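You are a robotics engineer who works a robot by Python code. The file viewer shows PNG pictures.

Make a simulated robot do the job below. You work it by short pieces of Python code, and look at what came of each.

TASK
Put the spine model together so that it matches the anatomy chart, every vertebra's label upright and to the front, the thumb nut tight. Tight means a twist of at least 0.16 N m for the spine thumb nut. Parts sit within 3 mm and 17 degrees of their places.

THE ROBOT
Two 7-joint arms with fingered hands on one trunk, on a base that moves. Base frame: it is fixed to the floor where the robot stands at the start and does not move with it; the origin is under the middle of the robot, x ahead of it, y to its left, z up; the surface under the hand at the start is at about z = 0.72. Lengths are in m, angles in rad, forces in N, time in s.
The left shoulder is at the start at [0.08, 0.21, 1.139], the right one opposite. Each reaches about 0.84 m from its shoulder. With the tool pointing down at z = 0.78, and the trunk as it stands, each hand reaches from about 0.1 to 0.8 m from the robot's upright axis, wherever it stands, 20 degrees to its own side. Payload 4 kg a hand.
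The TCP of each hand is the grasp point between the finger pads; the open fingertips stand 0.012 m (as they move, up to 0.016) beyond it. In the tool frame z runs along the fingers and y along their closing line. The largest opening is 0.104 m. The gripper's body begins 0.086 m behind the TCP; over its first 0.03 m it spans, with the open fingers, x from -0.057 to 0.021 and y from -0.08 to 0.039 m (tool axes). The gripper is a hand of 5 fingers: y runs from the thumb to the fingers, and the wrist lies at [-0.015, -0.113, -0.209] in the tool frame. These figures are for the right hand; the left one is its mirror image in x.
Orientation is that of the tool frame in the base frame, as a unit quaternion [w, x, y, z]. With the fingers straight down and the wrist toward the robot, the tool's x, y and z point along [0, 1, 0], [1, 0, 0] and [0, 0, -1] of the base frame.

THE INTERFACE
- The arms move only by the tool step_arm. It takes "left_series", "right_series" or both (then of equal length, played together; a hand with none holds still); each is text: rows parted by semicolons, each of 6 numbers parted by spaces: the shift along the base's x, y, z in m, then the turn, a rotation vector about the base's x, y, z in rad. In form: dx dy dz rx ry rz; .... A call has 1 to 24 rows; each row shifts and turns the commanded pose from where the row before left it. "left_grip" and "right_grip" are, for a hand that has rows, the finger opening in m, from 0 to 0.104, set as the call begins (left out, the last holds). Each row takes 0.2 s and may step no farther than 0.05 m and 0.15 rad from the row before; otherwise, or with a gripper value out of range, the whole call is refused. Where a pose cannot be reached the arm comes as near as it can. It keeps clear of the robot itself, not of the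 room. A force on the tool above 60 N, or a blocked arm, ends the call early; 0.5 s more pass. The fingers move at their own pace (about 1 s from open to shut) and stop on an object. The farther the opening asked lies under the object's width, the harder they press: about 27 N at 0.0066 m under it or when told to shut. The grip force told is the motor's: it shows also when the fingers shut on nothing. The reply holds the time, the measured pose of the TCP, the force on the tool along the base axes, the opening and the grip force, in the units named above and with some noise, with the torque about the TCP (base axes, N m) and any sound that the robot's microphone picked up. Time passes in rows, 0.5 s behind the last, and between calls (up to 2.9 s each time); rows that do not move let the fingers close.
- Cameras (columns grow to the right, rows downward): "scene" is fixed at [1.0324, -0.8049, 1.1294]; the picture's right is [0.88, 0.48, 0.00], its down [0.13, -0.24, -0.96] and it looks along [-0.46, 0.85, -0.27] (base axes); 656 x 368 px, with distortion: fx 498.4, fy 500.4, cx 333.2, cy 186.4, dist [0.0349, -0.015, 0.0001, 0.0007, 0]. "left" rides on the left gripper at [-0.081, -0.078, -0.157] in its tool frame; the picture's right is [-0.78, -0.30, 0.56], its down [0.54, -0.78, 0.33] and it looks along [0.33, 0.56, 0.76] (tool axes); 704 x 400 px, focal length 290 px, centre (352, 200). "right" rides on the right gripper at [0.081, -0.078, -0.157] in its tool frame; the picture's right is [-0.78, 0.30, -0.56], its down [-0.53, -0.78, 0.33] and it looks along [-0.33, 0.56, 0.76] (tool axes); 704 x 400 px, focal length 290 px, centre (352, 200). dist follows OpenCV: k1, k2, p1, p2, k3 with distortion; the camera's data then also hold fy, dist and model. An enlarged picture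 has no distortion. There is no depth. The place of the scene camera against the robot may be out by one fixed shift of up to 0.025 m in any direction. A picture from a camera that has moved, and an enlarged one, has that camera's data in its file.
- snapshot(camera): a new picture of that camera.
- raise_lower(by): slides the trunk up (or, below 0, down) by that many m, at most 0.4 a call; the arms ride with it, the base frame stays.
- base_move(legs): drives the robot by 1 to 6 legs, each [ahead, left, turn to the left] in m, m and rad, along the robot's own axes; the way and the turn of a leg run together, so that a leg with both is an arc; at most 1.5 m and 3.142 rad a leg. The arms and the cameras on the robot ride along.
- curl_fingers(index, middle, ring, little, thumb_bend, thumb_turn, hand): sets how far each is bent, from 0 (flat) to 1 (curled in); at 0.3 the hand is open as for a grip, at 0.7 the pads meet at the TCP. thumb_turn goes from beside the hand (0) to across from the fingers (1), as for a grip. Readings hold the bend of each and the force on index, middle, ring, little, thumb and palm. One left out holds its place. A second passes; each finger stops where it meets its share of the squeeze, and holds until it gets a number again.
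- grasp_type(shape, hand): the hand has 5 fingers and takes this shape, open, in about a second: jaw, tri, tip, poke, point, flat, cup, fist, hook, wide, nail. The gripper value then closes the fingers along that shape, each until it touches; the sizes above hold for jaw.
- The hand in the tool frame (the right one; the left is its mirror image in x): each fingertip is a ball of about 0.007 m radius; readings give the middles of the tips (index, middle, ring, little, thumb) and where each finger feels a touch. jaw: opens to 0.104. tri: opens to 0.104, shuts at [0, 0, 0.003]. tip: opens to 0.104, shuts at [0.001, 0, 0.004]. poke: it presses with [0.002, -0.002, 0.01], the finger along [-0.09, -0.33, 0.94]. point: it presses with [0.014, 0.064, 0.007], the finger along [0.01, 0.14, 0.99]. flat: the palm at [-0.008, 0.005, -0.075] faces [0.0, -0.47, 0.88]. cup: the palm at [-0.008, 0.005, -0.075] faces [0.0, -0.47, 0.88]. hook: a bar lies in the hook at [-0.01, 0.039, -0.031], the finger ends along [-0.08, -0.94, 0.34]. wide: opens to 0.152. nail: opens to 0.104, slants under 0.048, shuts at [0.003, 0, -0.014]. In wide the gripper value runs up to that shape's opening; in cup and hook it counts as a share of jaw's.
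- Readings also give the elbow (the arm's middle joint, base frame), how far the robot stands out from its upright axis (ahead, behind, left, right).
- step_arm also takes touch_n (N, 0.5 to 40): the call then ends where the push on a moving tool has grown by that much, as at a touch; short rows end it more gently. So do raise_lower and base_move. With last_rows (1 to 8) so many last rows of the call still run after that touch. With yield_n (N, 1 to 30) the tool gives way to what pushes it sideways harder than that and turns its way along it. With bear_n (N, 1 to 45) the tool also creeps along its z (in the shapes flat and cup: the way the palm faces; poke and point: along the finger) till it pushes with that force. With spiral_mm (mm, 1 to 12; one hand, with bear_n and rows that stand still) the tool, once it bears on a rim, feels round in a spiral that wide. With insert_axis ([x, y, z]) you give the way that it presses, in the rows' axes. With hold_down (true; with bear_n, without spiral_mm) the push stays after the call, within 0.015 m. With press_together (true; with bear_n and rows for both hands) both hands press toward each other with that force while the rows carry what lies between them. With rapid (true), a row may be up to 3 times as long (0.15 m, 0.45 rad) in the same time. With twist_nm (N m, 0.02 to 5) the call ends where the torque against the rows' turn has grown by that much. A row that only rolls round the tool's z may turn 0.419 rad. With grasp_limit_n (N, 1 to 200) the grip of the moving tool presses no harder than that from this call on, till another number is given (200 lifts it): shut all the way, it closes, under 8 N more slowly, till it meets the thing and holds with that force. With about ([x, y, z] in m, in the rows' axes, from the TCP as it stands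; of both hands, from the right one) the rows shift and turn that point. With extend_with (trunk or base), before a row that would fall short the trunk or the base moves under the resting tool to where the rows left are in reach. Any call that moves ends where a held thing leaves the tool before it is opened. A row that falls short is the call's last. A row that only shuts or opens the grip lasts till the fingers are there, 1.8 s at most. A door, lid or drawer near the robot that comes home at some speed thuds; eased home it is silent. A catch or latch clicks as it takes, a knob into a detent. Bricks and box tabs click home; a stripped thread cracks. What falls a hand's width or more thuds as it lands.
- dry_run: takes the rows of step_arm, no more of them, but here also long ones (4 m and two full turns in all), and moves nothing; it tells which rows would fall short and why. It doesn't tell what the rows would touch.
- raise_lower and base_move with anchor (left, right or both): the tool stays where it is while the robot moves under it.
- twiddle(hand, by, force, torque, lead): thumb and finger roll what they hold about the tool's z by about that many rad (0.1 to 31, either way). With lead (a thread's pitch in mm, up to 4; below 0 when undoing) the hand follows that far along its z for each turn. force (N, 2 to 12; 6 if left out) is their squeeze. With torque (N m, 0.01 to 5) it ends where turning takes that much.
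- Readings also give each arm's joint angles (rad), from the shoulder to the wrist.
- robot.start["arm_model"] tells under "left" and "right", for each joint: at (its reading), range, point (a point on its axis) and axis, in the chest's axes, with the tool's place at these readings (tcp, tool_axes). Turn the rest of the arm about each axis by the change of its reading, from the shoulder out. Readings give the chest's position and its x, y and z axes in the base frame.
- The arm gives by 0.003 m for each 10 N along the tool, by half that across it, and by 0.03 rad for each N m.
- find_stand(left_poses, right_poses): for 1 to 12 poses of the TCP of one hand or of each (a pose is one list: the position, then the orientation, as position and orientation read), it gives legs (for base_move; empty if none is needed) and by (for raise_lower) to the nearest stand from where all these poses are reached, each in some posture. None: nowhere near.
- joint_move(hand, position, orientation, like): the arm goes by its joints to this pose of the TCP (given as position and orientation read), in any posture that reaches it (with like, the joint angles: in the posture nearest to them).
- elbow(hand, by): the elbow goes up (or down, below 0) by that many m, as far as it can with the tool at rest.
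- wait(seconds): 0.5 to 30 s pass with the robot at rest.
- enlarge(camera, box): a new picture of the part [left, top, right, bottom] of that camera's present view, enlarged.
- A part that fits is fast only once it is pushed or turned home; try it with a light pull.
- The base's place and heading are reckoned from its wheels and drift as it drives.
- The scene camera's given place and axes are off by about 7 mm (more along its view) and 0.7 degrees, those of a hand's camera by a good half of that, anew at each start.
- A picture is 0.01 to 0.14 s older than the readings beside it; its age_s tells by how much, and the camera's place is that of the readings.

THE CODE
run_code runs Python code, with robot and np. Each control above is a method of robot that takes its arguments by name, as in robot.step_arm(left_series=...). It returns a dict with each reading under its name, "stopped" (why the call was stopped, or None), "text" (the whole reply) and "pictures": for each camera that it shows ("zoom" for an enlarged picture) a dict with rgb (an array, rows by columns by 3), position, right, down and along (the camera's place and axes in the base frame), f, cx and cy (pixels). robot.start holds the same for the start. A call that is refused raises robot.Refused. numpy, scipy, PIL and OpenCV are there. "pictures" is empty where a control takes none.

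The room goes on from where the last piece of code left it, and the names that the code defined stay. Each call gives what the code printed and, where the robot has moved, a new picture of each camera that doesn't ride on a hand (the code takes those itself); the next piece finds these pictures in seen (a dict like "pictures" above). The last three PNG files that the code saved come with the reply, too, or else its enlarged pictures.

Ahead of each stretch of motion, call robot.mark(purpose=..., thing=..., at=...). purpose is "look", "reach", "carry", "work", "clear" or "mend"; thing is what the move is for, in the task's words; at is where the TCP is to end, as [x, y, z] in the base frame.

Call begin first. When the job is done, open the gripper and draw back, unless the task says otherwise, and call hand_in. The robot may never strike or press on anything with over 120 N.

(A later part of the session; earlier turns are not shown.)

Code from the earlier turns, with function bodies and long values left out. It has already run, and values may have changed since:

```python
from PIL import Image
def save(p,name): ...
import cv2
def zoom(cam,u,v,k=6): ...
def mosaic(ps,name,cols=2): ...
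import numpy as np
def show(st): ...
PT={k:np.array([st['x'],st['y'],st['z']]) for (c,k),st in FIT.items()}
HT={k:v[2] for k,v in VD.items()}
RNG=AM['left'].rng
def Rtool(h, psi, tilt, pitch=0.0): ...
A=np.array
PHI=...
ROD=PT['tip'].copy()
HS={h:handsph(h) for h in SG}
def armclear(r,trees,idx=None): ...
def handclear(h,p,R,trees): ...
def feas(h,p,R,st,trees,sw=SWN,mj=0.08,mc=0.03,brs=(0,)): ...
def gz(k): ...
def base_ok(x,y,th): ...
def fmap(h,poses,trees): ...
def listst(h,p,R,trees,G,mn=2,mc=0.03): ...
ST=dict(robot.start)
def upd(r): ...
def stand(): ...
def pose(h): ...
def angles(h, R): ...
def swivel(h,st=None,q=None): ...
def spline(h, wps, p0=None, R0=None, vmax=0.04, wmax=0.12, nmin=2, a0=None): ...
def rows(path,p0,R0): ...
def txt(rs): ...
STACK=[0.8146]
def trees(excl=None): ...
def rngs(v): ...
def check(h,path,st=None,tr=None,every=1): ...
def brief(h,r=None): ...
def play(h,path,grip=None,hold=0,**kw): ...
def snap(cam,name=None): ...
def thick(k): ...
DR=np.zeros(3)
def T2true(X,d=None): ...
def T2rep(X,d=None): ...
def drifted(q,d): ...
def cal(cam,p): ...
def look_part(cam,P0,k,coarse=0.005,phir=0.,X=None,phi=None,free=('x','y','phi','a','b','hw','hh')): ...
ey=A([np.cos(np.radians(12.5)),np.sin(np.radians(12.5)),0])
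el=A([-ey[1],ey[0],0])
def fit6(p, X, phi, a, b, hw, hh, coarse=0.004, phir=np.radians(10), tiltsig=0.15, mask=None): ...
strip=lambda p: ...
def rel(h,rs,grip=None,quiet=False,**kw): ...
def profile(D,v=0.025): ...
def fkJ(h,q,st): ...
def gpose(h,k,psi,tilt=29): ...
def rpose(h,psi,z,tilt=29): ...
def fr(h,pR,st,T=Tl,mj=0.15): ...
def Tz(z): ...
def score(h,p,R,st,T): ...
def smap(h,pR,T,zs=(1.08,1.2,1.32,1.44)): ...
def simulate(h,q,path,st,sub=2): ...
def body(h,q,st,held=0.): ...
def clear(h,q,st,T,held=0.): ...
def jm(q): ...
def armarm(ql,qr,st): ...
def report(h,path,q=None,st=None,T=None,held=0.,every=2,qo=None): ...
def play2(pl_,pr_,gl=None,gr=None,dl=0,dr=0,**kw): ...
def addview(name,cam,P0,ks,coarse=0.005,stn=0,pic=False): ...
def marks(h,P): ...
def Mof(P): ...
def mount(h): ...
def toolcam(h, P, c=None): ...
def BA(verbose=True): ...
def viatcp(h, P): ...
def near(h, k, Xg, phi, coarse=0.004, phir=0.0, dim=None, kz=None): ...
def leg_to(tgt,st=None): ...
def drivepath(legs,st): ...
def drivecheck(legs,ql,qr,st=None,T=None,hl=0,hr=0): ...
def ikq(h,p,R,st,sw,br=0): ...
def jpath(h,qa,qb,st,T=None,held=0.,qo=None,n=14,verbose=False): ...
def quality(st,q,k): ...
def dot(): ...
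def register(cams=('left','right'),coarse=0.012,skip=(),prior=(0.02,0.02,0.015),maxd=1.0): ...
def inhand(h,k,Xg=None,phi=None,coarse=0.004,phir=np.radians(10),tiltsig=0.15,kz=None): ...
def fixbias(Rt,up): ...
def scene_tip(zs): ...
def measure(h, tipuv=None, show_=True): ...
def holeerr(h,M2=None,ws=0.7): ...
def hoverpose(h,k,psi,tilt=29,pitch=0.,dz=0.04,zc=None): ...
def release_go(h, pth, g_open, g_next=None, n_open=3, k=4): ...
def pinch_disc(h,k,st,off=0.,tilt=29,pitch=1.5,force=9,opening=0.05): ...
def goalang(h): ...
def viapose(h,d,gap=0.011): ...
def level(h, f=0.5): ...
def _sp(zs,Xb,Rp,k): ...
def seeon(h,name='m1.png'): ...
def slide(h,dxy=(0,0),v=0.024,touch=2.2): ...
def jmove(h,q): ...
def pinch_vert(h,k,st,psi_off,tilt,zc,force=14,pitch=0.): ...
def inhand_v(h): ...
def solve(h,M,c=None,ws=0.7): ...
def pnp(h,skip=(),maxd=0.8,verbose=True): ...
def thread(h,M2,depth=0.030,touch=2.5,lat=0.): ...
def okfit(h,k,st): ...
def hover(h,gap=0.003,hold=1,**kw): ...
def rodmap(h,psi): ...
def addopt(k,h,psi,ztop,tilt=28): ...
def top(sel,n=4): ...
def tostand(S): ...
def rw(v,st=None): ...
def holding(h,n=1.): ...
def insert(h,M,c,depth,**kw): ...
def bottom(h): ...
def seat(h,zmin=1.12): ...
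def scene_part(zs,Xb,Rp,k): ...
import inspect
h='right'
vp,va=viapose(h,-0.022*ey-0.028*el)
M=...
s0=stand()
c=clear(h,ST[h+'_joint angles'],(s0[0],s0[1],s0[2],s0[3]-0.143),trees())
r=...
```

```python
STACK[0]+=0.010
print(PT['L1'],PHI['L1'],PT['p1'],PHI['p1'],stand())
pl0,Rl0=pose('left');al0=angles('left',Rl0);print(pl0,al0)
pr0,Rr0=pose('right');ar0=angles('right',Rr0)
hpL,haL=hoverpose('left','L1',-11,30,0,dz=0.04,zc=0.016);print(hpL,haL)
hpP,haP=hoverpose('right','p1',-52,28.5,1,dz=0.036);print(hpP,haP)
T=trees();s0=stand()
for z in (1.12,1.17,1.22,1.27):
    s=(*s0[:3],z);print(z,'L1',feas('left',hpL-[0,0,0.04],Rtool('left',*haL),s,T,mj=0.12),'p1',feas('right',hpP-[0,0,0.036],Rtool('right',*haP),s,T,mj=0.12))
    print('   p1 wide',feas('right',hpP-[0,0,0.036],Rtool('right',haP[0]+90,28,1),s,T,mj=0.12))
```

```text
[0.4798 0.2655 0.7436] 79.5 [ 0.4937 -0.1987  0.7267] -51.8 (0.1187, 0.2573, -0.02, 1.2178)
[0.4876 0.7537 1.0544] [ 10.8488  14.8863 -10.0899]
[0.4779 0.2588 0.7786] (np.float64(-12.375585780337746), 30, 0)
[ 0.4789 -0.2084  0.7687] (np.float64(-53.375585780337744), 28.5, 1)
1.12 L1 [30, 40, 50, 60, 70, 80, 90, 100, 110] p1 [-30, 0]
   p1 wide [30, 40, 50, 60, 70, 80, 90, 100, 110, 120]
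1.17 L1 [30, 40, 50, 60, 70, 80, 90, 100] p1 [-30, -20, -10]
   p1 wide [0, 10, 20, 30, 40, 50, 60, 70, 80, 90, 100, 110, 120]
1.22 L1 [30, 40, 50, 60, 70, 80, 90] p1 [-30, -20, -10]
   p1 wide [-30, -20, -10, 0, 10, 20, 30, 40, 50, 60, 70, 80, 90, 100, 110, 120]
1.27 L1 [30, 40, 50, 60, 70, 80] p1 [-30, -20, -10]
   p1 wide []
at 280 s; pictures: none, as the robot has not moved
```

```python
for ps in (-45,-40,-35,-30,-20):
    hp_,ha_=hoverpose('right','p1',ps,28.5,1,dz=0.036)
    print(ps,[ (lambda f:(f[0],f[-1],len(f)) if f else None)(feas('right',hp_-[0,0,0.036],Rtool('right',*ha_),(*s0[:3],z),T,mj=0.12)) for z in (1.17,1.22,1.27,1.3)])
print(ST['right_joint angles'],RNG)
# left path to L1
wl=[(A([0.41,0.62,1.03]),(5,20,-6)),(A([0.385,0.45,0.97]),(-4,26,-2)),(A([0.42,0.30,0.88]),(-10,29,0)),(hpL+[-0.006,0.002,0.035],haL),(hpL,haL)]
pl=spline('left',wl,vmax=0.045)
wr=[(pr0-0.03*el+[0,0,0.012],ar0),(A([0.50,0.33,1.0]),(8,28,4)),(A([0.49,0.10,1.01]),(5,27,14)),(A([0.475,-0.12,0.96]),(-8,27,12))]
pr=spline('right',wr,vmax=0.045);Qr=report('right',pr,every=2)
Ql=report('left',pl,every=1,qo=Qr[-1])
```

```text
-45 [(-30, 0, 4), (-30, 0, 4), (-30, 0, 4), (-30, 0, 4)]
-40 [(-30, 0, 4), (-30, 0, 4), (-30, 0, 4), (-30, 0, 4)]
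-35 [(-30, 0, 4), (-30, 120, 5), (-30, 0, 4), (-30, 10, 5)]
-30 [(-30, 0, 4), (-30, 10, 5), (-30, 10, 5), (-30, 10, 5)]
-20 [(-30, 10, 5), (-30, 10, 5), (-30, 20, 6), (-30, 100, 8)]
[-0.066, 1.157, -1.445, 1.684, 0.538, -1.267, 1.716] [[-1.8675  1.8675]
 [-1.1519  2.1642]
 [-2.5656  2.5656]
 [ 0.0349  2.5656]
 [-2.8623  2.8623]
 [-2.0071  2.0071]
 [-3.002   3.002 ]]
 0 [0.518 0.443 0.98 ] [10. 28.  1.] sw   67 clr [0.096 0.044 0.205 0.01 ] jm 0.73 (6) err 0.000 aa 0.14
 2 [0.507 0.367 0.996] [ 9. 28.  3.] sw   66 clr [0.107 0.1   0.141 0.06 ] jm 0.67 (6) err 0.000 aa 0.15
 4 [0.497 0.28  1.003] [ 7. 28.  6.] sw   65 clr [0.145 0.076 0.087 0.146] jm 0.61 (4) err 0.000 aa 0.20
 6 [0.494 0.192 1.008] [ 6. 27. 11.] sw   65 clr [0.204 0.067 0.065 0.233] jm 0.57 (4) err 0.000 aa 0.27
 8 [0.49  0.104 1.01 ] [ 5. 27. 14.] sw   65 clr [0.21  0.065 0.063 0.321] jm 0.60 (1) err 0.000 aa 0.27
10 [0.485 0.017 1.001] [ 2. 27. 14.] sw   63 clr [0.222 0.064 0.06  0.409] jm 0.31 (1) err 0.000 aa 0.27
12 [ 0.479 -0.068  0.978] [-4. 27. 13.] sw   60 clr [0.239 0.06  0.053 0.496] jm 0.12 (1) err 0.000 aa 0.27
14 [ 0.475 -0.12   0.96 ] [-8. 27. 12.] sw   55 clr [0.253 0.063 0.052 0.548] jm 0.04 (1) err 0.000 aa 0.27
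rows 15 min clr arm,hand,fing-chart,fing-rod [0.096 0.044 0.05  0.01 ] jm 0.04 aa 0.14 end sw 55 [ 1.82  0.99 -1.33  1.83  1.43 -1.45  0.21]
 0 [0.476 0.739 1.053] [ 10.  15. -10.] sw   21 clr [0.215 0.24  0.563 0.227] jm 0.22 (1) err 0.000 aa 0.27
 1 [0.456 0.712 1.049] [ 9. 17. -9.] sw   19 clr [0.206 0.234 0.54  0.205] jm 0.17 (6) err 0.000 aa 0.27
 2 [0.434 0.677 1.043] [ 8. 18. -8.] sw   16 clr [0.195 0.206 0.51  0.177] jm 0.09 (6) err 0.000 aa 0.27
 3 [0.416 0.64  1.035] [ 6. 19. -7.] sw   14 clr [0.182 0.176 0.478 0.149] jm 0.01 (6) err 0.000 aa 0.27
 4 [0.405 0.601 1.025] [ 4. 21. -5.] sw   11 clr [0.167 0.144 0.442 0.123] jm -0.05 (6) err 0.000 aa 0.27
 5 [0.397 0.561 1.013] [ 2. 22. -4.] sw    8 clr [0.152 0.116 0.405 0.1  ] jm -0.11 (6) err 0.000 aa 0.27
 6 [0.391 0.522 1.   ] [-0. 24. -3.] sw    4 clr [0.14  0.093 0.369 0.077] jm -0.16 (6) err 0.000 aa 0.27
 7 [0.386 0.483 0.984] [-2. 25. -3.] sw   -2 clr [0.137 0.079 0.332 0.068] jm -0.17 (6) err 0.000 aa 0.27
 8 [0.385 0.445 0.968] [-4. 26. -2.] sw   -9 clr [0.158 0.07  0.295 0.063] jm -0.10 (6) err 0.000 aa 0.26
 9 [0.388 0.407 0.95 ] [-6. 27. -1.] sw  -17 clr [0.201 0.058 0.257 0.069] jm 0.09 (6) err 0.000 aa 0.23
10 [0.395 0.37  0.931] [-7. 28. -1.] sw  -28 clr [0.197 0.058 0.218 0.075] jm 0.24 (4) err 0.000 aa 0.20
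11 [0.405 0.335 0.91 ] [-8. 28. -0.] sw  -40 clr [0.19  0.068 0.179 0.086] jm 0.33 (4) err 0.000 aa 0.20
12 [0.418 0.304 0.884] [-10.  29.  -0.] sw  -47 clr [0.182 0.079 0.141 0.102] jm 0.36 (2) err 0.000 aa 0.20
13 [0.439 0.281 0.857] [-11.  30.  -0.] sw  -48 clr [0.158 0.084 0.102 0.116] jm 0.41 (2) err 0.000 aa 0.21
14 [0.465 0.264 0.828] [-12.  30.  -0.] sw  -46 clr [0.131 0.077 0.069 0.112] jm 0.48 (2) err 0.000 aa 0.22
15 [0.476 0.259 0.797] [-12.  30.  -0.] sw  -46 clr [0.119 0.072 0.057 0.11 ] jm 0.52 (2) err 0.000 aa 0.22
16 [0.478 0.259 0.779] [-12.  30.  -0.] sw  -46 clr [0.117 0.07  0.055 0.111] jm 0.54 (2) err 0.000 aa 0.23
rows 17 min clr arm,hand,fing-chart,fing-rod [0.117 0.058 0.055 0.063] jm -0.17 aa 0.20 end sw -46 [ 1.11 -0.61 -0.86  1.83  0.33 -1.1  -0.55]
at 280 s; pictures: none, as the robot has not moved
```

```python
C={}
C['low']=[(A([0.44,0.68,0.95]),(0,20,-3)),(A([0.40,0.56,0.86]),(-12,25,5)),(A([0.39,0.42,0.83]),(-18,28,8)),(A([0.42,0.31,0.82]),(-14,29,4)),(hpL+[-0.008,0.002,0.025],haL),(hpL,haL)]
C['low2']=[(A([0.44,0.68,0.95]),(-10,20,0)),(A([0.41,0.56,0.87]),(-30,25,10)),(A([0.40,0.42,0.84]),(-35,28,12)),(A([0.42,0.31,0.82]),(-22,29,6)),(hpL+[-0.008,0.002,0.025],haL),(hpL,haL)]
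C['mid']=[(A([0.44,0.66,1.0]),(-10,20,5)),(A([0.415,0.54,0.95]),(-25,25,18)),(A([0.41,0.42,0.91]),(-30,28,20)),(A([0.43,0.31,0.86]),(-20,29,10)),(hpL+[-0.008,0.002,0.03],haL),(hpL,haL)]
C['over']=[(A([0.50,0.62,1.15]),(0,20,0)),(A([0.50,0.47,1.18]),(-10,25,5)),(A([0.49,0.30,1.10]),(-15,28,5)),(A([0.48,0.26,0.95]),(-13,29,2)),(hpL+[0,0,0.03],haL),(hpL,haL)]
for k,w in C.items():
    pl=spline('left',w,vmax=0.045);print(k);Ql=report('left',pl,every=3,qo=Qr[-1])
```

```text
low
 0 [0.48  0.745 1.039] [ 9. 16. -9.] sw   21 clr [0.212 0.24  0.567 0.227] jm 0.22 (1) err 0.000 aa 0.27
 3 [0.44 0.68 0.95] [-0. 20. -3.] sw   14 clr [0.169 0.165 0.496 0.154] jm 0.12 (6) err 0.000 aa 0.27
 6 [0.405 0.587 0.872] [-10.  24.   4.] sw    3 clr [0.138 0.092 0.399 0.089] jm -0.02 (6) err 0.000 aa 0.27
 9 [0.391 0.467 0.837] [-17.  27.   8.] sw  -12 clr [0.154 0.038 0.28  0.045] jm 0.06 (6) err 0.000 aa 0.26
12 [0.406 0.344 0.824] [-15.  29.   6.] sw  -39 clr [0.141 0.054 0.161 0.077] jm 0.46 (6) err 0.000 aa 0.20
15 [0.473 0.26  0.797] [-12.  30.  -0.] sw  -55 clr [0.122 0.074 0.057 0.11 ] jm 0.42 (2) err 0.000 aa 0.18
16 [0.478 0.259 0.779] [-12.  30.  -0.] sw  -55 clr [0.118 0.07  0.055 0.111] jm 0.45 (2) err 0.000 aa 0.19
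rows 17 min clr arm,hand,fing-chart,fing-rod [0.118 0.037 0.055 0.045] jm -0.02 aa 0.18 end sw -55 [ 1.24 -0.71 -0.87  1.83  0.29 -1.14 -0.68]
low2
 0 [0.481 0.747 1.04 ] [ 8. 16. -9.] sw   21 clr [0.215 0.243 0.568 0.229] jm 0.23 (1) err 0.000 aa 0.27
 3 [0.443 0.688 0.958] [-8. 20. -1.] sw   20 clr [0.188 0.168 0.5   0.157] jm 0.09 (6) err 0.000 aa 0.27
 6 [0.416 0.597 0.887] [-26.  24.   8.] sw   17 clr [0.163 0.08  0.401 0.079] jm -0.03 (6) err 0.000 aa 0.27
 9 [0.402 0.471 0.849] [-34.  27.  12.] sw   -4 clr [0.119 0.015 0.275 0.034] jm -0.08 (6) err 0.000 aa 0.27
12 [0.41  0.341 0.826] [-27.  29.   8.] sw  -33 clr [0.103 0.044 0.153 0.076] jm 0.27 (6) err 0.000 aa 0.23
15 [0.473 0.26  0.798] [-12.  30.  -0.] sw  -57 clr [0.123 0.074 0.058 0.11 ] jm 0.40 (2) err 0.000 aa 0.17
16 [0.478 0.259 0.779] [-12.  30.  -0.] sw  -57 clr [0.118 0.07  0.055 0.111] jm 0.42 (2) err 0.000 aa 0.18
rows 17 min clr arm,hand,fing-chart,fing-rod [0.093 0.009 0.055 0.032] jm -0.08 aa 0.17 end sw -57 [ 1.27 -0.73 -0.87  1.83  0.28 -1.14 -0.71]
mid
 0 [0.481 0.746 1.049] [ 8. 15. -8.] sw   22 clr [0.22  0.244 0.568 0.231] jm 0.24 (1) err 0.000 aa 0.27
 3 [0.447 0.679 1.01 ] [-7. 19.  2.] sw   25 clr [0.214 0.178 0.497 0.154] jm 0.06 (6) err 0.000 aa 0.27
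 6 [0.419 0.576 0.964] [-22.  24.  16.] sw   33 clr [0.206 0.069 0.391 0.063] jm 0.00 (6) err 0.000 aa 0.27
 9 [0.41  0.449 0.92 ] [-30.  27.  20.] sw   38 clr [0.112 0.002 0.265 0.025] jm 0.22 (6) err 0.000 aa 0.27
12 [0.424 0.327 0.871] [-22.  29.  12.] sw   33 clr [0.096 0.042 0.146 0.08 ] jm 0.17 (1) err 0.000 aa 0.27
15 [0.473 0.26  0.798] [-12.  30.  -0.] sw   35 clr [0.09  0.074 0.057 0.11 ] jm 0.24 (3) err 0.000 aa 0.27
16 [0.478 0.259 0.779] [-12.  30.  -0.] sw   38 clr [0.086 0.07  0.055 0.111] jm 0.25 (3) err 0.000 aa 0.27
rows 17 min clr arm,hand,fing-chart,fing-rod [0.086 0.002 0.055 0.024] jm -0.00 aa 0.27 end sw 38 [ 1.5   0.53 -2.31  1.83  0.3  -0.66  0.88]
over
 0 [0.49  0.74  1.068] [10. 15. -9.] sw   23 clr [0.226 0.241 0.563 0.23 ] jm 0.25 (6) err 0.000 aa 0.27
 3 [0.5   0.644 1.14 ] [ 2. 19. -1.] sw   33 clr [0.244 0.179 0.472 0.162] jm 0.15 (6) err 0.000 aa 0.27
 6 [0.5   0.52  1.176] [-7. 24.  4.] sw   51 clr [0.244 0.102 0.356 0.057] jm 0.30 (6) err 0.000 aa 0.27
 9 [0.498 0.393 1.163] [-13.  26.   5.] sw   64 clr [0.193 0.065 0.24  0.056] jm 0.50 (6) err 0.000 aa 0.27
12 [0.489 0.292 1.087] [-15.  28.   5.] sw   74 clr [0.111 0.083 0.147 0.123] jm 0.54 (4) err 0.000 aa 0.25
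15 [0.48  0.261 0.962] [-13.  29.   2.] sw   70 clr [0.071 0.081 0.092 0.119] jm 0.52 (4) err 0.000 aa 0.22
18 [0.478 0.259 0.833] [-12.  30.   0.] sw   63 clr [0.079 0.072 0.06  0.117] jm 0.38 (3) err 0.000 aa 0.26
20 [0.478 0.259 0.779] [-12.  30.  -0.] sw   61 clr [0.073 0.07  0.055 0.111] jm 0.29 (3) err 0.000 aa 0.27
rows 21 min clr arm,hand,fing-chart,fing-rod [0.071 0.065 0.055 0.046] jm 0.15 aa 0.22 end sw 61 [ 1.14  0.77 -2.28  1.83  0.11 -0.59  1.41]
at 280 s; pictures: none, as the robot has not moved
```

```python
hpP,haP=hoverpose('right','p1',38,28.5,1,dz=0.04)
wr=[(pr0-0.03*el+[0,0,0.012],ar0),(A([0.50,0.33,1.0]),(13,28,3)),(A([0.49,0.10,1.01]),(24,27,10)),(A([0.475,-0.13,0.95]),(34,27,8)),(hpP+[0,0.003,0.06],haP+A([0,0,1.])),(hpP,haP)]
pr=spline('right',wr,vmax=0.045);Qr=report('right',pr,every=3)
pl=spline('left',C['over'],vmax=0.045);Ql=report('left',pl,every=0,qo=Qr[-1])
print([round(armarm(Ql[min(i,len(Ql)-1)],Qr[min(i+2,len(Qr)-1)],stand()),2) for i in range(len(Ql))])
```

```text
0 [0.518 0.443 0.98 ] [10. 28.  1.] sw   67 clr [0.096 0.044 0.206 0.01 ] jm 0.73 (6) err 0.000 aa 0.14
 3 [0.5   0.324 1.   ] [13. 28.  3.] sw   67 clr [0.126 0.098 0.111 0.1  ] jm 0.70 (4) err 0.000 aa 0.17
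 6 [0.494 0.193 1.008] [19. 27.  8.] sw   68 clr [0.19  0.059 0.068 0.226] jm 0.63 (4) err 0.000 aa 0.27
 9 [0.488 0.062 1.008] [26. 27. 10.] sw   67 clr [0.187 0.053 0.064 0.353] jm 0.49 (1) err 0.000 aa 0.27
12 [ 0.478 -0.066  0.979] [31. 27.  9.] sw   65 clr [0.195 0.04  0.051 0.477] jm 0.31 (1) err 0.000 aa 0.27
15 [ 0.478 -0.173  0.907] [36. 28.  6.] sw   65 clr [0.222 0.055 0.045 0.582] jm 0.34 (1) err 0.000 aa 0.27
18 [ 0.481 -0.208  0.792] [37. 29.  1.] sw   67 clr [0.187 0.074 0.066 0.61 ] jm 0.45 (6) err 0.000 aa 0.27
19 [ 0.481 -0.209  0.773] [37. 28.  1.] sw   68 clr [0.169 0.075 0.068 0.61 ] jm 0.47 (6) err 0.000 aa 0.27
rows 20 min clr arm,hand,fing-chart,fing-rod [0.096 0.04  0.043 0.01 ] jm 0.29 aa 0.14 end sw 68 [ 1.33  0.98 -1.36  0.62  1.77 -1.54 -1.31]
rows 21 min clr arm,hand,fing-chart,fing-rod [0.071 0.065 0.055 0.046] jm 0.15 aa 0.22 end sw 61 [ 1.14  0.77 -2.28  1.83  0.11 -0.59  1.41]
[np.float64(0.15), np.float64(0.17), np.float64(0.2), np.float64(0.24), np.float64(0.27), np.float64(0.27), np.float64(0.27), np.float64(0.27), np.float64(0.27), np.float64(0.27), np.float64(0.27), np.float64(0.27), np.float64(0.25), np.float64(0.23), np.float64(0.22), np.float64(0.22), np.float64(0.23), np.float64(0.24), np.float64(0.26), np.float64(0.27), np.float64(0.27)]
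at 280 s; pictures: none, as the robot has not moved
```

```python
robot.mark(purpose='clear',thing='blue disc',at=[float(x) for x in pr[1][0]])
rs=[np.zeros(6)]*2+rows(pr,*pose('right'))
r=rel('right',rs[:4],grip=0.05)
if not r['stopped']:
    robot.mark(purpose='reach',thing='L1 vertebra',at=[float(x) for x in hpL])
    rl=rows(pl,*pose('left'));rr=rs[4:];rr=rr+[np.zeros(6)]*(len(rl)-len(rr))
    r=upd(robot.step_arm(left_series=txt(rl),right_series=txt(rr),left_grip=0.063,right_grip=0.053));brief('left');brief('right')
    h='left'
    st=near(h,'L1',T2rep(A([*PT['L1'][:2],0.7196+HT['L1']])),np.radians(PHI['L1'])-DR[2],coarse=0.008,phir=np.radians(10));print(show(st),okfit(h,'L1',st))
    stP=near('right','p1',T2rep(A([*PT['p1'][:2],0.7266])),np.radians(PHI['p1'])-DR[2],coarse=0.008,phir=np.radians(12));print(show(stP),okfit('right','p1',stP))
    mosaic([np.asarray(st['p']['rgb']),np.asarray(stP['p']['rgb'])],'m1.png')
```

```text
right t 282.6 p [0.5174 0.4114 0.9874] ang [ 9.8 27.9  1. ] F [0.1, 0.4, 0.2] w 0.0495 gf 0.1 sw 67 q [0.11, 1.168, -1.447, 1.834, 0.595, -1.293, 1.656] zc 1.2171 stop None
left t 287.7 p [0.4793 0.2553 0.7795] ang [-12.3  29.7  -0.1] F [1.1, 0.4, -1.2] w 0.0625 gf 0.0 sw 56 q [1.211, 0.721, -2.272, 1.836, 0.157, -0.607, 1.29] zc 1.2185 stop None
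right t 287.7 p [ 0.4807 -0.2101  0.7724] ang [36.4 28.6  0.7] F [0.1, 0.8, 0.2] w 0.0523 gf 0.0 sw 68 q [1.332, 0.977, -1.372, 0.632, 1.787, -1.527, -1.307] zc 1.2185 stop None
x 0.4786 y 0.2555 z 0.7432 phi 77.9 2a 41.2 2b 31.5 hole 10.9 x 7.3 med 0.17 True
x 0.4822 y -0.2081 z 0.7266 phi -52.1 2a 32.6 2b 27.3 hole 10.9 x 6.8 med 0.33 True
at 288 s; pictures: scene, m1.png
```

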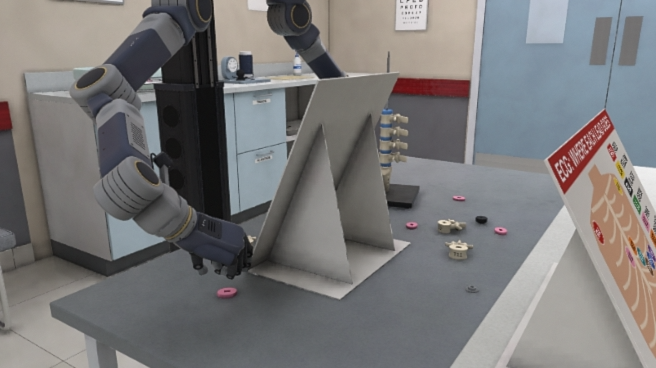

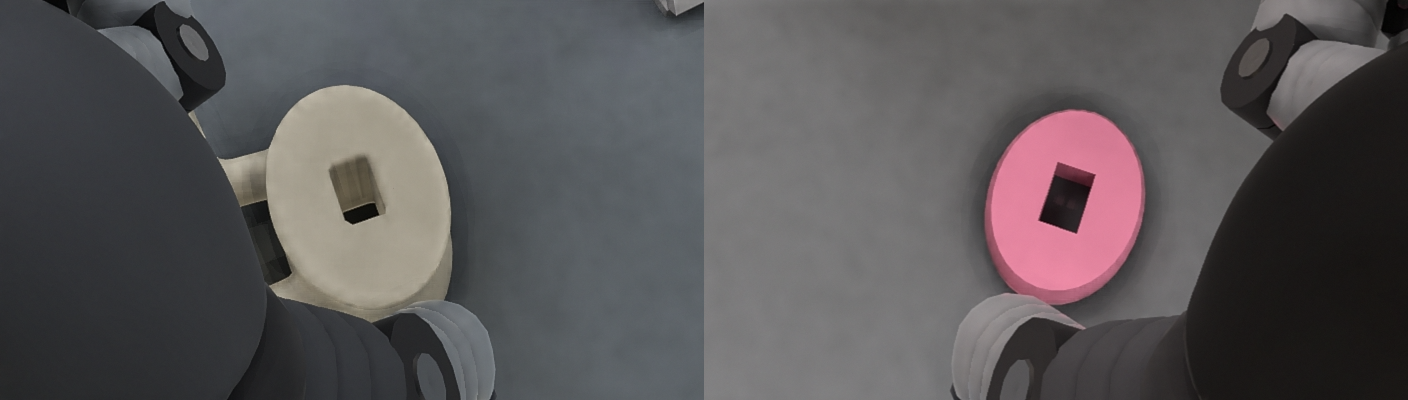

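```python
s2=pinch_vert('left','L1',st,0,27,0.0156);save(s2['p'],'m1.png')
vp,va=viapose('left',0.032*ey);print(vp,va)
p0,R0=pose('left');a0=angles('left',R0);s0=stand()
for by in (0.12,0.16,0.2):
    st1=(*s0[:3],s0[3]+by);p1=p0+[0,0,by]
    wps=[(A([0.495,0.275,1.03]),(-22,27,0)),(A([0.53,0.35,1.15]),(-48,27,0)),(vp+[0.003,-0.04,0.012],(va[0]+8,va[1],va[2])),(vp,va)]
    pth=spline('left',wps,p0=p1,R0=R0,vmax=0.045);print(by);Q=report('left',pth,st=st1,held=0.05,every=2)
```

```text
err [ 2.1648 -2.727  -1.4815] F [-0.3, 0.1, -0.2] [0.0, 0.0, 0.1, 0.0, 0.1, 0.0]
left t 291.2 p [0.4812 0.2559 0.7384] ang [-12.4  27.1  -0.2] F [0.5, 0.5, 1.2] w 0.036 gf 14.6 sw 53 q [1.213, 0.644, -2.299, 1.705, 0.073, -0.555, 1.281] zc 1.2185 stop None
[11.5, 0.0, 0.1, 0.0, 11.8, 0.0] [[-0.0005, 0.0177, 0.003], None, None, None, [0.0004, -0.0215, 0.0029]]
x 0.4802 y 0.2565 z 0.7432 phi 79.3 2a 41.8 2b 31.8 hole 11.0 x 7.5 med 0.29
in tool [-0.0018 -0.0011 -0.0045]
[0.5424 0.4702 1.1546] [-80.561   27.1268  -0.1542]
0.12
 0 [0.482 0.256 0.877] [-13.  27.  -0.] sw   53 clr [0.095 0.084 0.047 0.122] jm 0.30 (3) err 0.000 aa 0.27
 2 [0.486 0.262 0.952] [-16.  27.  -0.] sw   61 clr [0.078 0.077 0.072 0.117] jm 0.45 (3) err 0.000 aa 0.27
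 4 [0.496 0.276 1.034] [-22.  27.  -0.] sw   75 clr [0.082 0.067 0.102 0.13 ] jm 0.66 (3) err 0.000 aa 0.26
 6 [0.513 0.308 1.107] [-34.  27.  -0.] sw   91 clr [0.129 0.077 0.134 0.116] jm 0.68 (2) err 0.000 aa 0.27
 8 [0.529 0.347 1.149] [-47.  27.  -0.] sw   85 clr [0.165 0.096 0.165 0.082] jm 0.68 (2) err 0.000 aa 0.27
10 [0.54  0.385 1.162] [-60.  27.  -0.] sw   81 clr [0.187 0.09  0.194 0.052] jm 0.70 (2) err 0.000 aa 0.27
12 [0.545 0.43  1.167] [-73.  27.  -0.] sw   80 clr [0.209 0.091 0.232 0.022] jm 0.50 (6) err 0.000 aa 0.27
14 [0.542 0.47  1.155] [-81.  27.  -0.] sw   80 clr [ 0.215  0.087  0.266 -0.004] jm 0.35 (6) err 0.000 aa 0.27
rows 15 min clr arm,hand,fing-chart,fing-rod [ 0.073  0.067  0.047 -0.004] jm 0.30 aa 0.26 end sw 80 [ 0.98  1.45 -1.44  1.33  2.21 -1.66 -0.81]
0.16
 0 [0.482 0.257 0.917] [-13.  27.  -0.] sw   54 clr [0.093 0.09  0.059 0.122] jm 0.31 (3) err 0.000 aa 0.27
 2 [0.489 0.266 0.992] [-18.  27.  -0.] sw   67 clr [0.077 0.074 0.086 0.121] jm 0.45 (3) err 0.000 aa 0.27
 4 [0.504 0.29  1.071] [-28.  27.  -0.] sw   90 clr [0.106 0.068 0.117 0.135] jm 0.59 (3) err 0.000 aa 0.27
 6 [0.522 0.327 1.132] [-41.  27.  -0.] sw  101 clr [0.159 0.087 0.15  0.098] jm 0.57 (2) err 0.000 aa 0.27
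 8 [0.535 0.366 1.156] [-53.  27.  -0.] sw   92 clr [0.184 0.092 0.179 0.066] jm 0.65 (2) err 0.000 aa 0.27
10 [0.544 0.406 1.165] [-66.  27.  -0.] sw   89 clr [0.205 0.09  0.211 0.037] jm 0.62 (5) err 0.000 aa 0.27
12 [0.544 0.455 1.161] [-78.  27.  -0.] sw   88 clr [0.222 0.089 0.253 0.005] jm 0.52 (6) err 0.000 aa 0.27
13 [0.542 0.47  1.155] [-81.  27.  -0.] sw   88 clr [ 0.224  0.087  0.266 -0.004] jm 0.47 (6) err 0.000 aa 0.27
rows 14 min clr arm,hand,fing-chart,fing-rod [ 0.077  0.067  0.059 -0.004] jm 0.31 aa 0.27 end sw 88 [ 0.98  1.47 -1.61  1.32  2.27 -1.54 -0.92]
0.2
 0 [0.483 0.258 0.957] [-14.  27.  -0.] sw   56 clr [0.091 0.086 0.073 0.121] jm 0.31 (3) err 0.000 aa 0.27
 2 [0.495 0.275 1.03 ] [-22.  27.  -0.] sw   76 clr [0.087 0.067 0.1   0.13 ] jm 0.44 (3) err 0.000 aa 0.27
 4 [0.513 0.308 1.103] [-34.  27.  -0.] sw  119 clr [0.144 0.075 0.133 0.117] jm 0.34 (3) err 0.000 aa 0.27
 6 [0.529 0.347 1.149] [-47.  27.  -0.] sw  156 clr [0.199 0.096 0.165 0.082] jm -0.09 (3) err 0.000 aa 0.27
 8 [0.54  0.385 1.162] [-60.  27.  -0.] sw  148 clr [0.219 0.09  0.194 0.052] jm 0.05 (3) err 0.000 aa 0.27
10 [0.545 0.43  1.167] [-73.  27.  -0.] sw  137 clr [0.236 0.091 0.232 0.022] jm 0.21 (3) err 0.000 aa 0.27
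12 [0.542 0.47  1.155] [-81.  27.  -0.] sw  130 clr [ 0.24   0.087  0.266 -0.004] jm 0.31 (3) err 0.000 aa 0.27
rows 13 min clr arm,hand,fing-chart,fing-rod [ 0.084  0.066  0.073 -0.004] jm -0.09 aa 0.27 end sw 130 [ 0.81  1.8  -2.26  1.29 -0.26  1.25  1.8 ]
at 291 s; pictures: scene, m1.png
```

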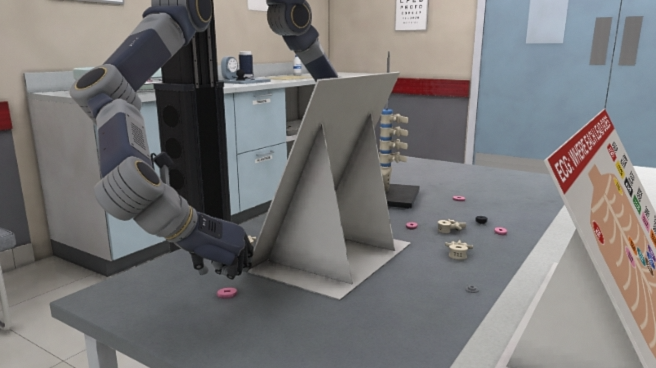

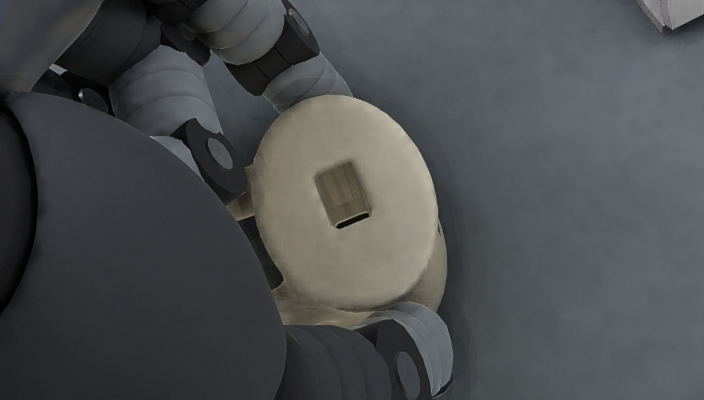

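```python
h='left'
robot.mark(purpose='carry',thing='L1 vertebra',at=[float(x) for x in T2rep(A([ROD[0],ROD[1],STACK[0]+0.019]))])
r=upd(robot.raise_lower(by=0.12));print(r['stopped'],ST[h+'_finger forces'])
if holding(h):
    wps=[(A([0.495,0.275,1.03]),(-22,27,0)),(A([0.53,0.35,1.15]),(-48,27,0)),(vp+[0.003,-0.04,0.012],(va[0]+8,va[1],va[2])),(vp,va)]
    pth=spline('left',wps,vmax=0.045)
    r=play(h,pth,hold=1);print(ST[h+'_finger forces'])
    s=inhand_v(h);M=measure(h)
```

```text
None [13.1, 0.0, 0.1, 0.0, 13.2, 0.0]
left t 296.7 p [0.5423 0.4728 1.1549] ang [-80.3  27.3  -0.1] F [0.0, 0.0, 0.0] w 0.0339 gf 14.6 sw 80 q [0.995, 1.456, -1.438, 1.332, 2.217, -1.663, -0.817] zc 1.3399 stop None
[12.9, 0.1, 0.0, 0.0, 12.6, 0.0]
moved in hand: 0.79 -0.38 mm, -1.7 deg; size 0.991 0.991
scene: bottom over tip 13.1 mm, right of tip 32.04 mm, slope 2.25 deg, tip moved -0.2 px | by hand: 11.3, 33.01
tip predicted at [170. 127.] in the crop
at 297 s; pictures: scene, m1.png
```

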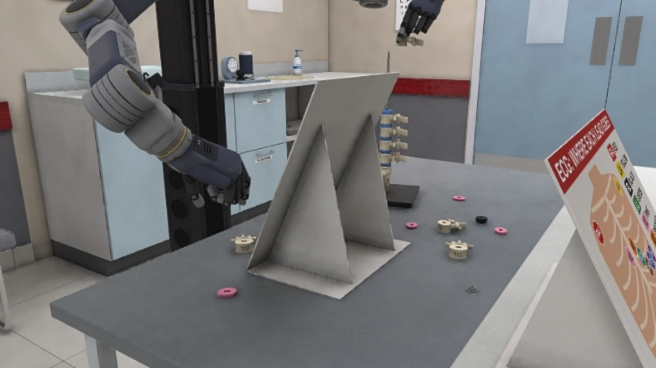

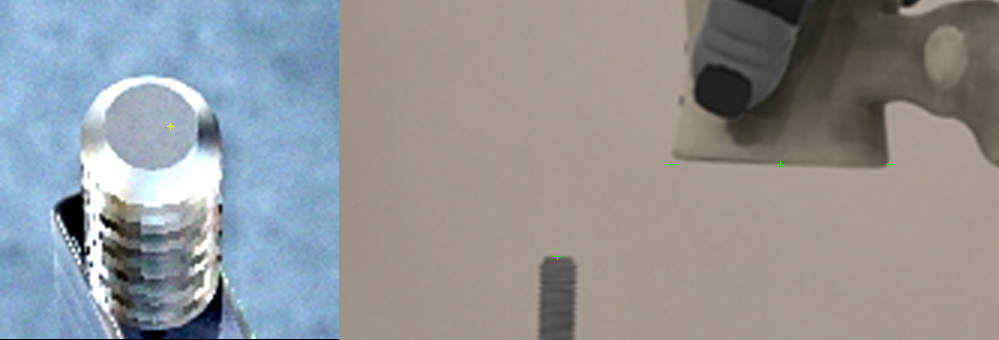

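```python
r=insert(h,M,(151,126),0.032)
```

```text
tip [0.5118 0.4642 1.123 ] vs expected [ 0.6 -0.9 -1.8] scene disagrees by -0.13 mm
turn deg [ 0.8 -2.1  1.4]
left t 298.0 p [0.5108 0.4625 1.146 ] ang [-79.1  25.3  -0. ] F [0.7, 0.4, -0.5] w 0.0339 gf 13.7 sw 79 q [1.098, 1.419, -1.443, 1.527, 2.168, -1.583, -0.747] zc 1.3399 stop None
err mm [-0.1 -0.8  1.2] [12.8, 0.0, 0.0, 0.1, 12.6, 0.1]
scene: bottom over tip 3.6 mm, right of tip -0.51 mm, slope 0.00 deg, tip moved 0.3 px | by hand: 2.4, -0.32
tip predicted at [168. 126.] in the crop
correct mm [0.38 0.14]
left t 300.9 p [0.5106 0.4612 1.1101] ang [-79.1  25.3   0.2] F [0.1, -0.2, 0.3] w 0.0339 gf 14.0 sw 79 q [1.1, 1.354, -1.504, 1.511, 2.108, -1.543, -0.801] zc 1.3416 stop None
hole - tip mm [ -0.58  -1.37 -31.7 ] [12.7, 0.0, 0.0, 0.0, 12.5, 0.1]
at 301 s; pictures: scene, m1.png
```

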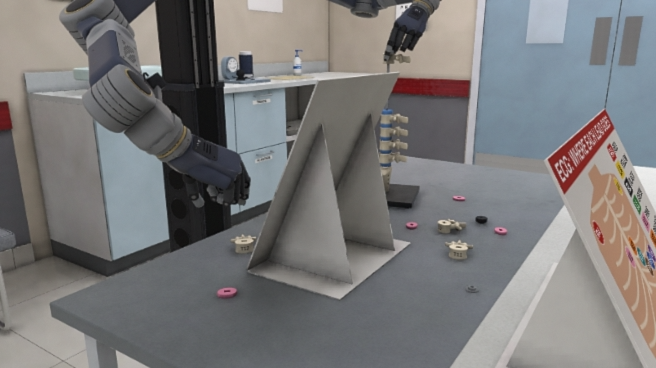

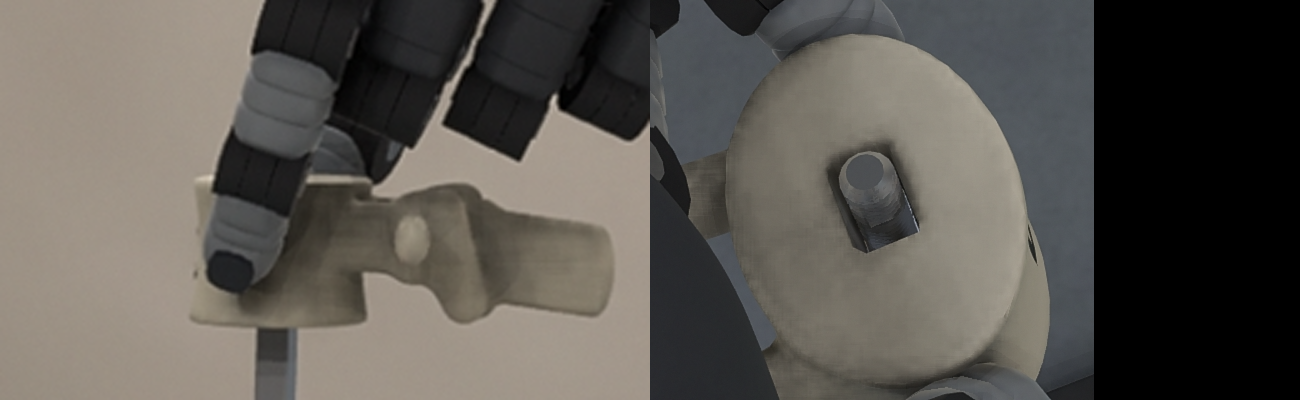

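```python
r=seat(h);brief('right')
```

```text
trunk None [0.4, -1.2, 0.3] [12.7, 0.0, 0.0, 0.0, 12.4, 0.0]
F [0.4, -1.2, 0.3] gap 0.010030144734042623
left t 304.2 p [0.5114 0.4617 0.9877] ang [-79.1  25.3   0.3] F [-0.2, -0.9, -0.8] w 0.0336 gf 13.8 sw 79 q [1.1, 1.351, -1.52, 1.506, 2.105, -1.531, -0.813] zc 1.2231 stop stopped in row 4 (left hand): the force on the tool changed by as much as was asked; the commanded pose now lies on the row's line, as far along as the tool got
bottom 0.9698, stack 0.9671 [12.7, 0.0, 0.1, 0.0, 12.5, 0.1]
right t 304.2 p [ 0.4813 -0.2086  0.7772] ang [36.3 28.5  0.8] F [0.0, 0.2, -0.6] w 0.0523 gf 0.0 sw 68 q [1.335, 0.977, -1.375, 0.637, 1.791, -1.525, -1.306] zc 1.2231 stop stopped in row 4 (left hand): the force on the tool changed by as much as was asked; the commanded pose now lies on the row's line, as far along as the tool got
at 304 s; pictures: scene, m1.png
```

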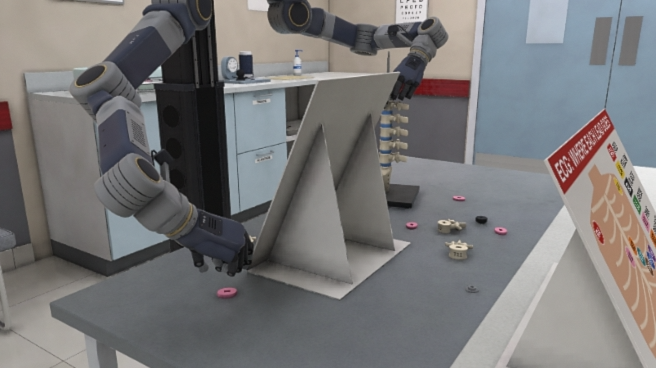

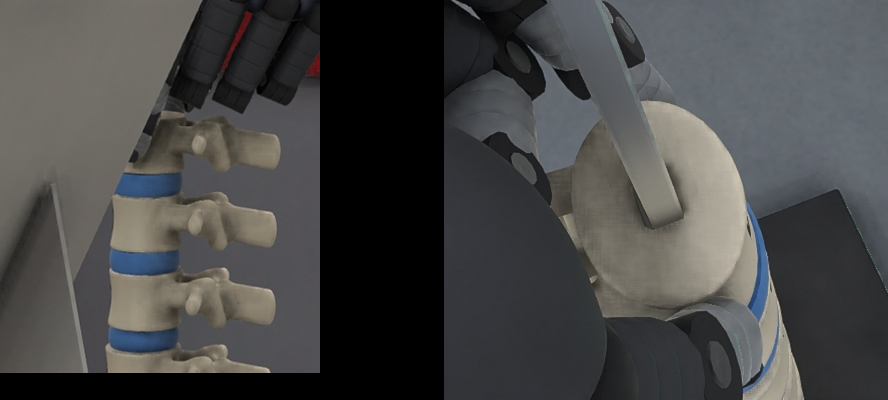

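```python
STACK[0]+=HT['L1'];h='left'
p0,R0=pose(h);a0=angles(h,R0)
wps=[(p0+[0,0,0.028]+0.004*ey,a0),(p0+[0,0,0.05]+0.035*ey+0.005*el,a0+[2,0,0]),(p0+[0,0,0.075]+0.035*ey+0.07*el,a0+[10,0,0]),(A([0.53,0.62,1.11]),(-55,25,0))]
pth=spline(h,wps,vmax=0.042);Q=report(h,pth,every=1)
robot.mark(purpose='clear',thing='L1 vertebra',at=[float(x) for x in pth[-1][0]])
r=release_go(h,pth,0.06)
h='right'
stP=near(h,'p1',A([stP['x'],stP['y'],0.7266]),stP['phi'],coarse=0.004,phir=np.radians(5));print(show(stP),okfit(h,'p1',stP))
im=np.asarray(stP['p']['rgb']).copy();save(stP['p'],'m1.png');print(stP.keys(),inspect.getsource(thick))
```

```text
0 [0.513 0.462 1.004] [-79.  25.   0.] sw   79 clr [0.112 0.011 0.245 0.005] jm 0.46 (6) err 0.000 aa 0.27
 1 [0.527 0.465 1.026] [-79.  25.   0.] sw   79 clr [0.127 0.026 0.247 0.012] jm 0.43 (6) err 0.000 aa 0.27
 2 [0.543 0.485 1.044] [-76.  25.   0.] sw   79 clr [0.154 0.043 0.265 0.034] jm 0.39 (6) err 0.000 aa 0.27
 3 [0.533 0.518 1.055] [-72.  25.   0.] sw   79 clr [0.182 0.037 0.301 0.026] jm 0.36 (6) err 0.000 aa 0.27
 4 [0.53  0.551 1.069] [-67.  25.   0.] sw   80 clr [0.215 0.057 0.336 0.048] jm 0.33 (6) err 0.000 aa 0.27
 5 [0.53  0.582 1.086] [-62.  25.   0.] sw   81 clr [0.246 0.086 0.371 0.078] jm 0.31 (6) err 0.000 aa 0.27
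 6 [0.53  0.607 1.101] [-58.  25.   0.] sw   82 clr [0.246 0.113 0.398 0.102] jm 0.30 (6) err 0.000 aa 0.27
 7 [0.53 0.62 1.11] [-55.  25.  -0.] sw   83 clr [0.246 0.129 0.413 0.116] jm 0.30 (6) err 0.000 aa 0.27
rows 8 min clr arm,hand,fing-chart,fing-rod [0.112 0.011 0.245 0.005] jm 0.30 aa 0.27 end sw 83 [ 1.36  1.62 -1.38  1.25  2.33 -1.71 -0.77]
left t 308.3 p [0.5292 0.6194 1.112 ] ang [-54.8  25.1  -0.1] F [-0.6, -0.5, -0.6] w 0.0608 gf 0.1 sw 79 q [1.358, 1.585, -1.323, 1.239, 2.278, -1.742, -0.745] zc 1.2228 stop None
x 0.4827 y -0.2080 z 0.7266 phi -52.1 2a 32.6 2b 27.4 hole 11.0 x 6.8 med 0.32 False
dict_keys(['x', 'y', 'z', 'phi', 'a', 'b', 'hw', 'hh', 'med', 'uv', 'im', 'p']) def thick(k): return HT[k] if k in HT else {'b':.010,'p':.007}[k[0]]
at 308 s; pictures: scene, m1.png
```

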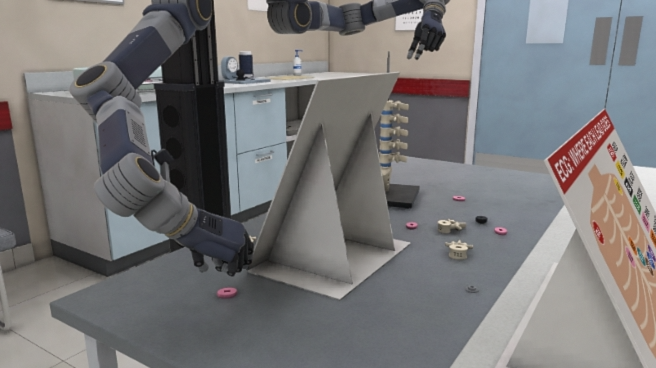

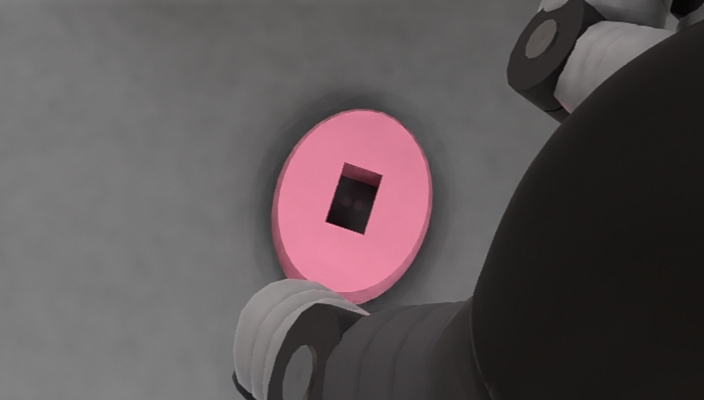

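```python
Image.fromarray(cv2.resize(stP['im'][60:340,220:500],None,fx=3,fy=3,interpolation=cv2.INTER_CUBIC)).save('m1.png')
```

```text
at 308 s; pictures: m1.png
```

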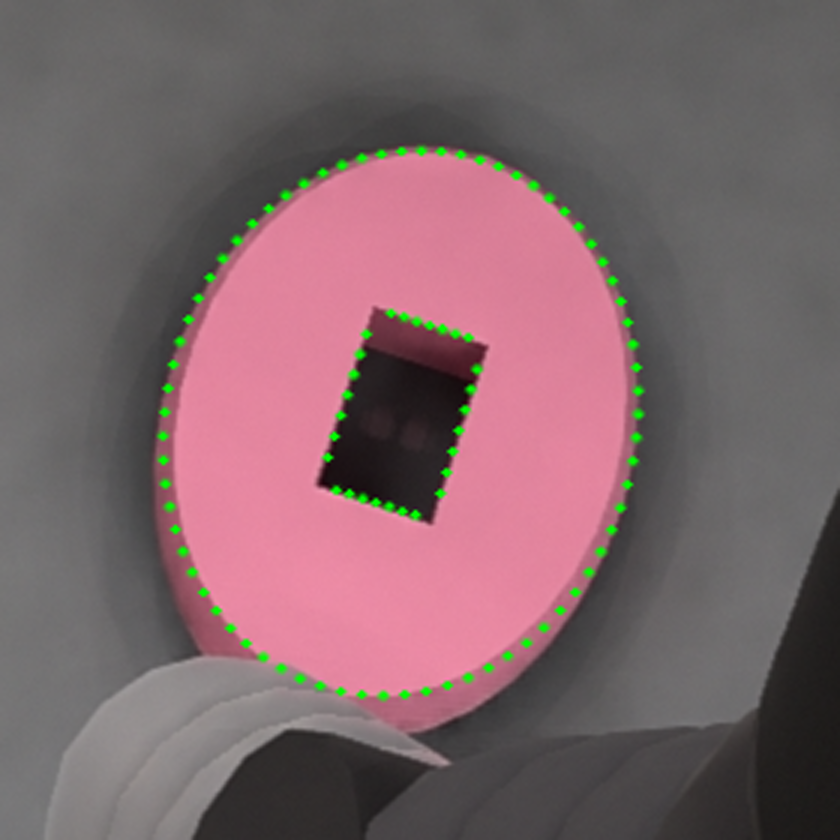

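```python
robot.mark(purpose='reach',thing='pink disc',at=[float(stP['x']),float(stP['y']),0.732])
f=pinch_disc(h,'p1',stP,90.,28,1.5,8,0.053)
Image.fromarray(np.hstack([np.asarray(f['z']['rgb'])[:,100:604],f['im'][:,100:604],np.pad(np.asarray(zoom('scene',228,290,6)['rgb']),((16,16),(0,0),(0,0)))[:,100:560]])).save('m1.png');print(holding(h),ST['right_fingertips'])
```

```text
target [ 0.4838 -0.2093  0.7315] 37.94815063300197
right t 311.1 p [ 0.4843 -0.2115  0.7335] ang [38.2 27.8  1.4] F [0.5, -0.3, -0.2] w 0.0528 gf 0.0 sw 69 q [1.192, 0.951, -1.333, 0.4, 1.782, -1.497, -1.466] zc 1.2228 stop stopped in row 5 (right hand): the force on the tool changed by as much as was asked; the commanded pose now lies on the row's line, as far along as the tool got
[0.1, 0.1, 0.1, 0.0, 0.0, 0.0]
right t 313.5 p [ 0.4843 -0.2105  0.7349] ang [38.2 27.8  1.4] F [0.1, 0.4, 4.1] w 0.0216 gf 8.1 sw 69 q [1.192, 0.955, -1.332, 0.401, 1.784, -1.499, -1.464] zc 1.2233 stop None
[9.4, 0.0, 0.0, 0.0, 6.2, 0.1] [[-0.0024, 0.0136, 0.0082], None, None, None, [-0.0034, -0.0212, 0.0104]]
top [ 0.4757 -0.2143  0.7364] phi -53.2 tilt x -2.4 y -3.9 med 0.23 n 102
in tool [ 0.0026 -0.0091 -0.    ]
Traceback (most recent call last):
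  File "code126", line 3, in <module>
    Image.fromarray(np.hstack([np.asarray(f['z']['rgb'])[:,100:604],f['im'][:,100:604],np.pad(np.asarray(zoom('scene',228,290,6)['rgb']),((16,16),(0,0),(0,0)))[:,100:560]])).save('m1.png');print(holding(h),ST['right_fingertips'])
                    ~~~~~~~~~^^^^^^^^^^^^^^^^^^^^^^^^^^^^^^^^^^^^^^^^^^^^^^^^^^^^^^^^^^^^^^^^^^^^^^^^^^^^^^^^^^^^^^^^^^^^^^^^^^^^^^^^^^^^^^^^^^^^^^^^^^^^^^^^^^^^^^^^^^^^^^^
ValueError: all the input array dimensions except for the concatenation axis must match exactly, but along dimension 0, the array at index 0 has size 400 and the array at index 2 has size 405
at 314 s; pictures: scene, 681_zoom.png, 682_zoom.png
```

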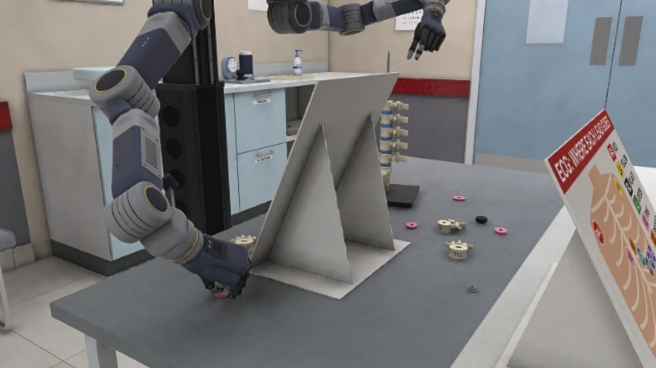

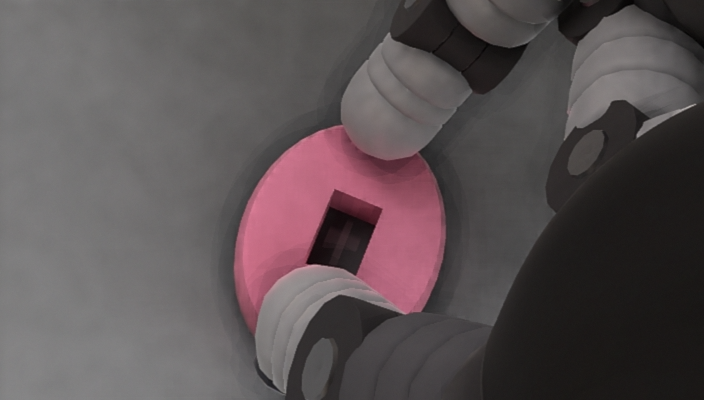

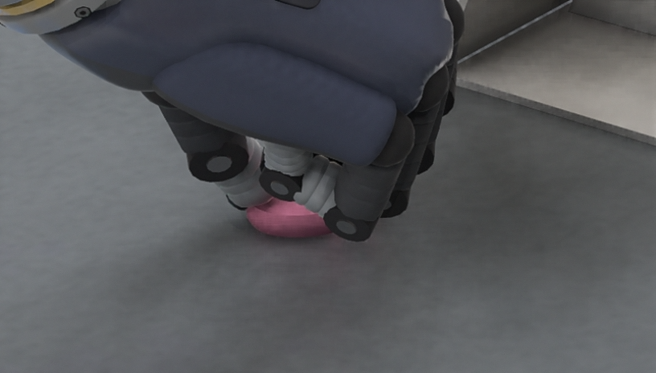

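```python
p,R=pose(h)
for nm,t,c in zip('IMRLT',ST['right_fingertips'],ST['right_touch']):
    print(nm,t,(p+R@A(t)).round(4),c,None if c is None else (p+R@A(c)).round(4))
print(ST['right_bend'],ST['right_wrist_torque'])
f2=near(h,'p1',A([stP['x'],stP['y'],0.7266]),stP['phi'],coarse=0.006,phir=np.radians(10));print(show(f2),R.T@(A([f2['x'],f2['y'],f2['z']])-p))
print(HS['right'].round(3))
a=snap('right');save(a,'m2.png');Image.fromarray(f2['im']).save('m1.png')
```

```text
I [0.0008, 0.0138, 0.0029] [ 0.4938 -0.2004  0.7324] [-0.0024, 0.0136, 0.0082] [ 0.4938 -0.2009  0.7262]
M [-0.0082, -0.0028, -0.0578] [ 0.5041 -0.2384  0.7823] None None
R [-0.0252, -0.0053, -0.064] [ 0.5132 -0.254   0.7799] None None
L [-0.0373, -0.0059, -0.0698] [ 0.521  -0.265   0.7794] None None
T [0.0011, -0.0187, 0.0031] [ 0.4681 -0.2202  0.7331] [-0.0034, -0.0212, 0.0104] [ 0.4663 -0.2223  0.7246]
[0.66, 1.0, 1.0, 1.0, 0.6, 1.0] [0.03, -0.02, 0.03]
x 0.4790 y -0.2117 z 0.7266 phi -54.5 2a 33.0 2b 27.3 hole 11.2 x 6.7 med 0.29 [-0.0019 -0.0047  0.0085]
[[-0.017 -0.005 -0.085  0.043]
 [-0.017 -0.03  -0.11   0.043]
 [-0.016 -0.055 -0.135  0.043]
 [-0.015 -0.075 -0.158  0.046]
 [-0.015 -0.095 -0.185  0.045]
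 [-0.015 -0.114 -0.209  0.052]
 [ 0.086 -0.087 -0.168  0.028]
 [ 0.05  -0.095 -0.18   0.02 ]
 [ 0.006  0.03  -0.055  0.018]
 [-0.02   0.03  -0.055  0.018]
 [-0.042  0.025 -0.06   0.017]
 [ 0.    -0.035 -0.06   0.018]]
at 314 s; pictures: m2.png, m1.png
```

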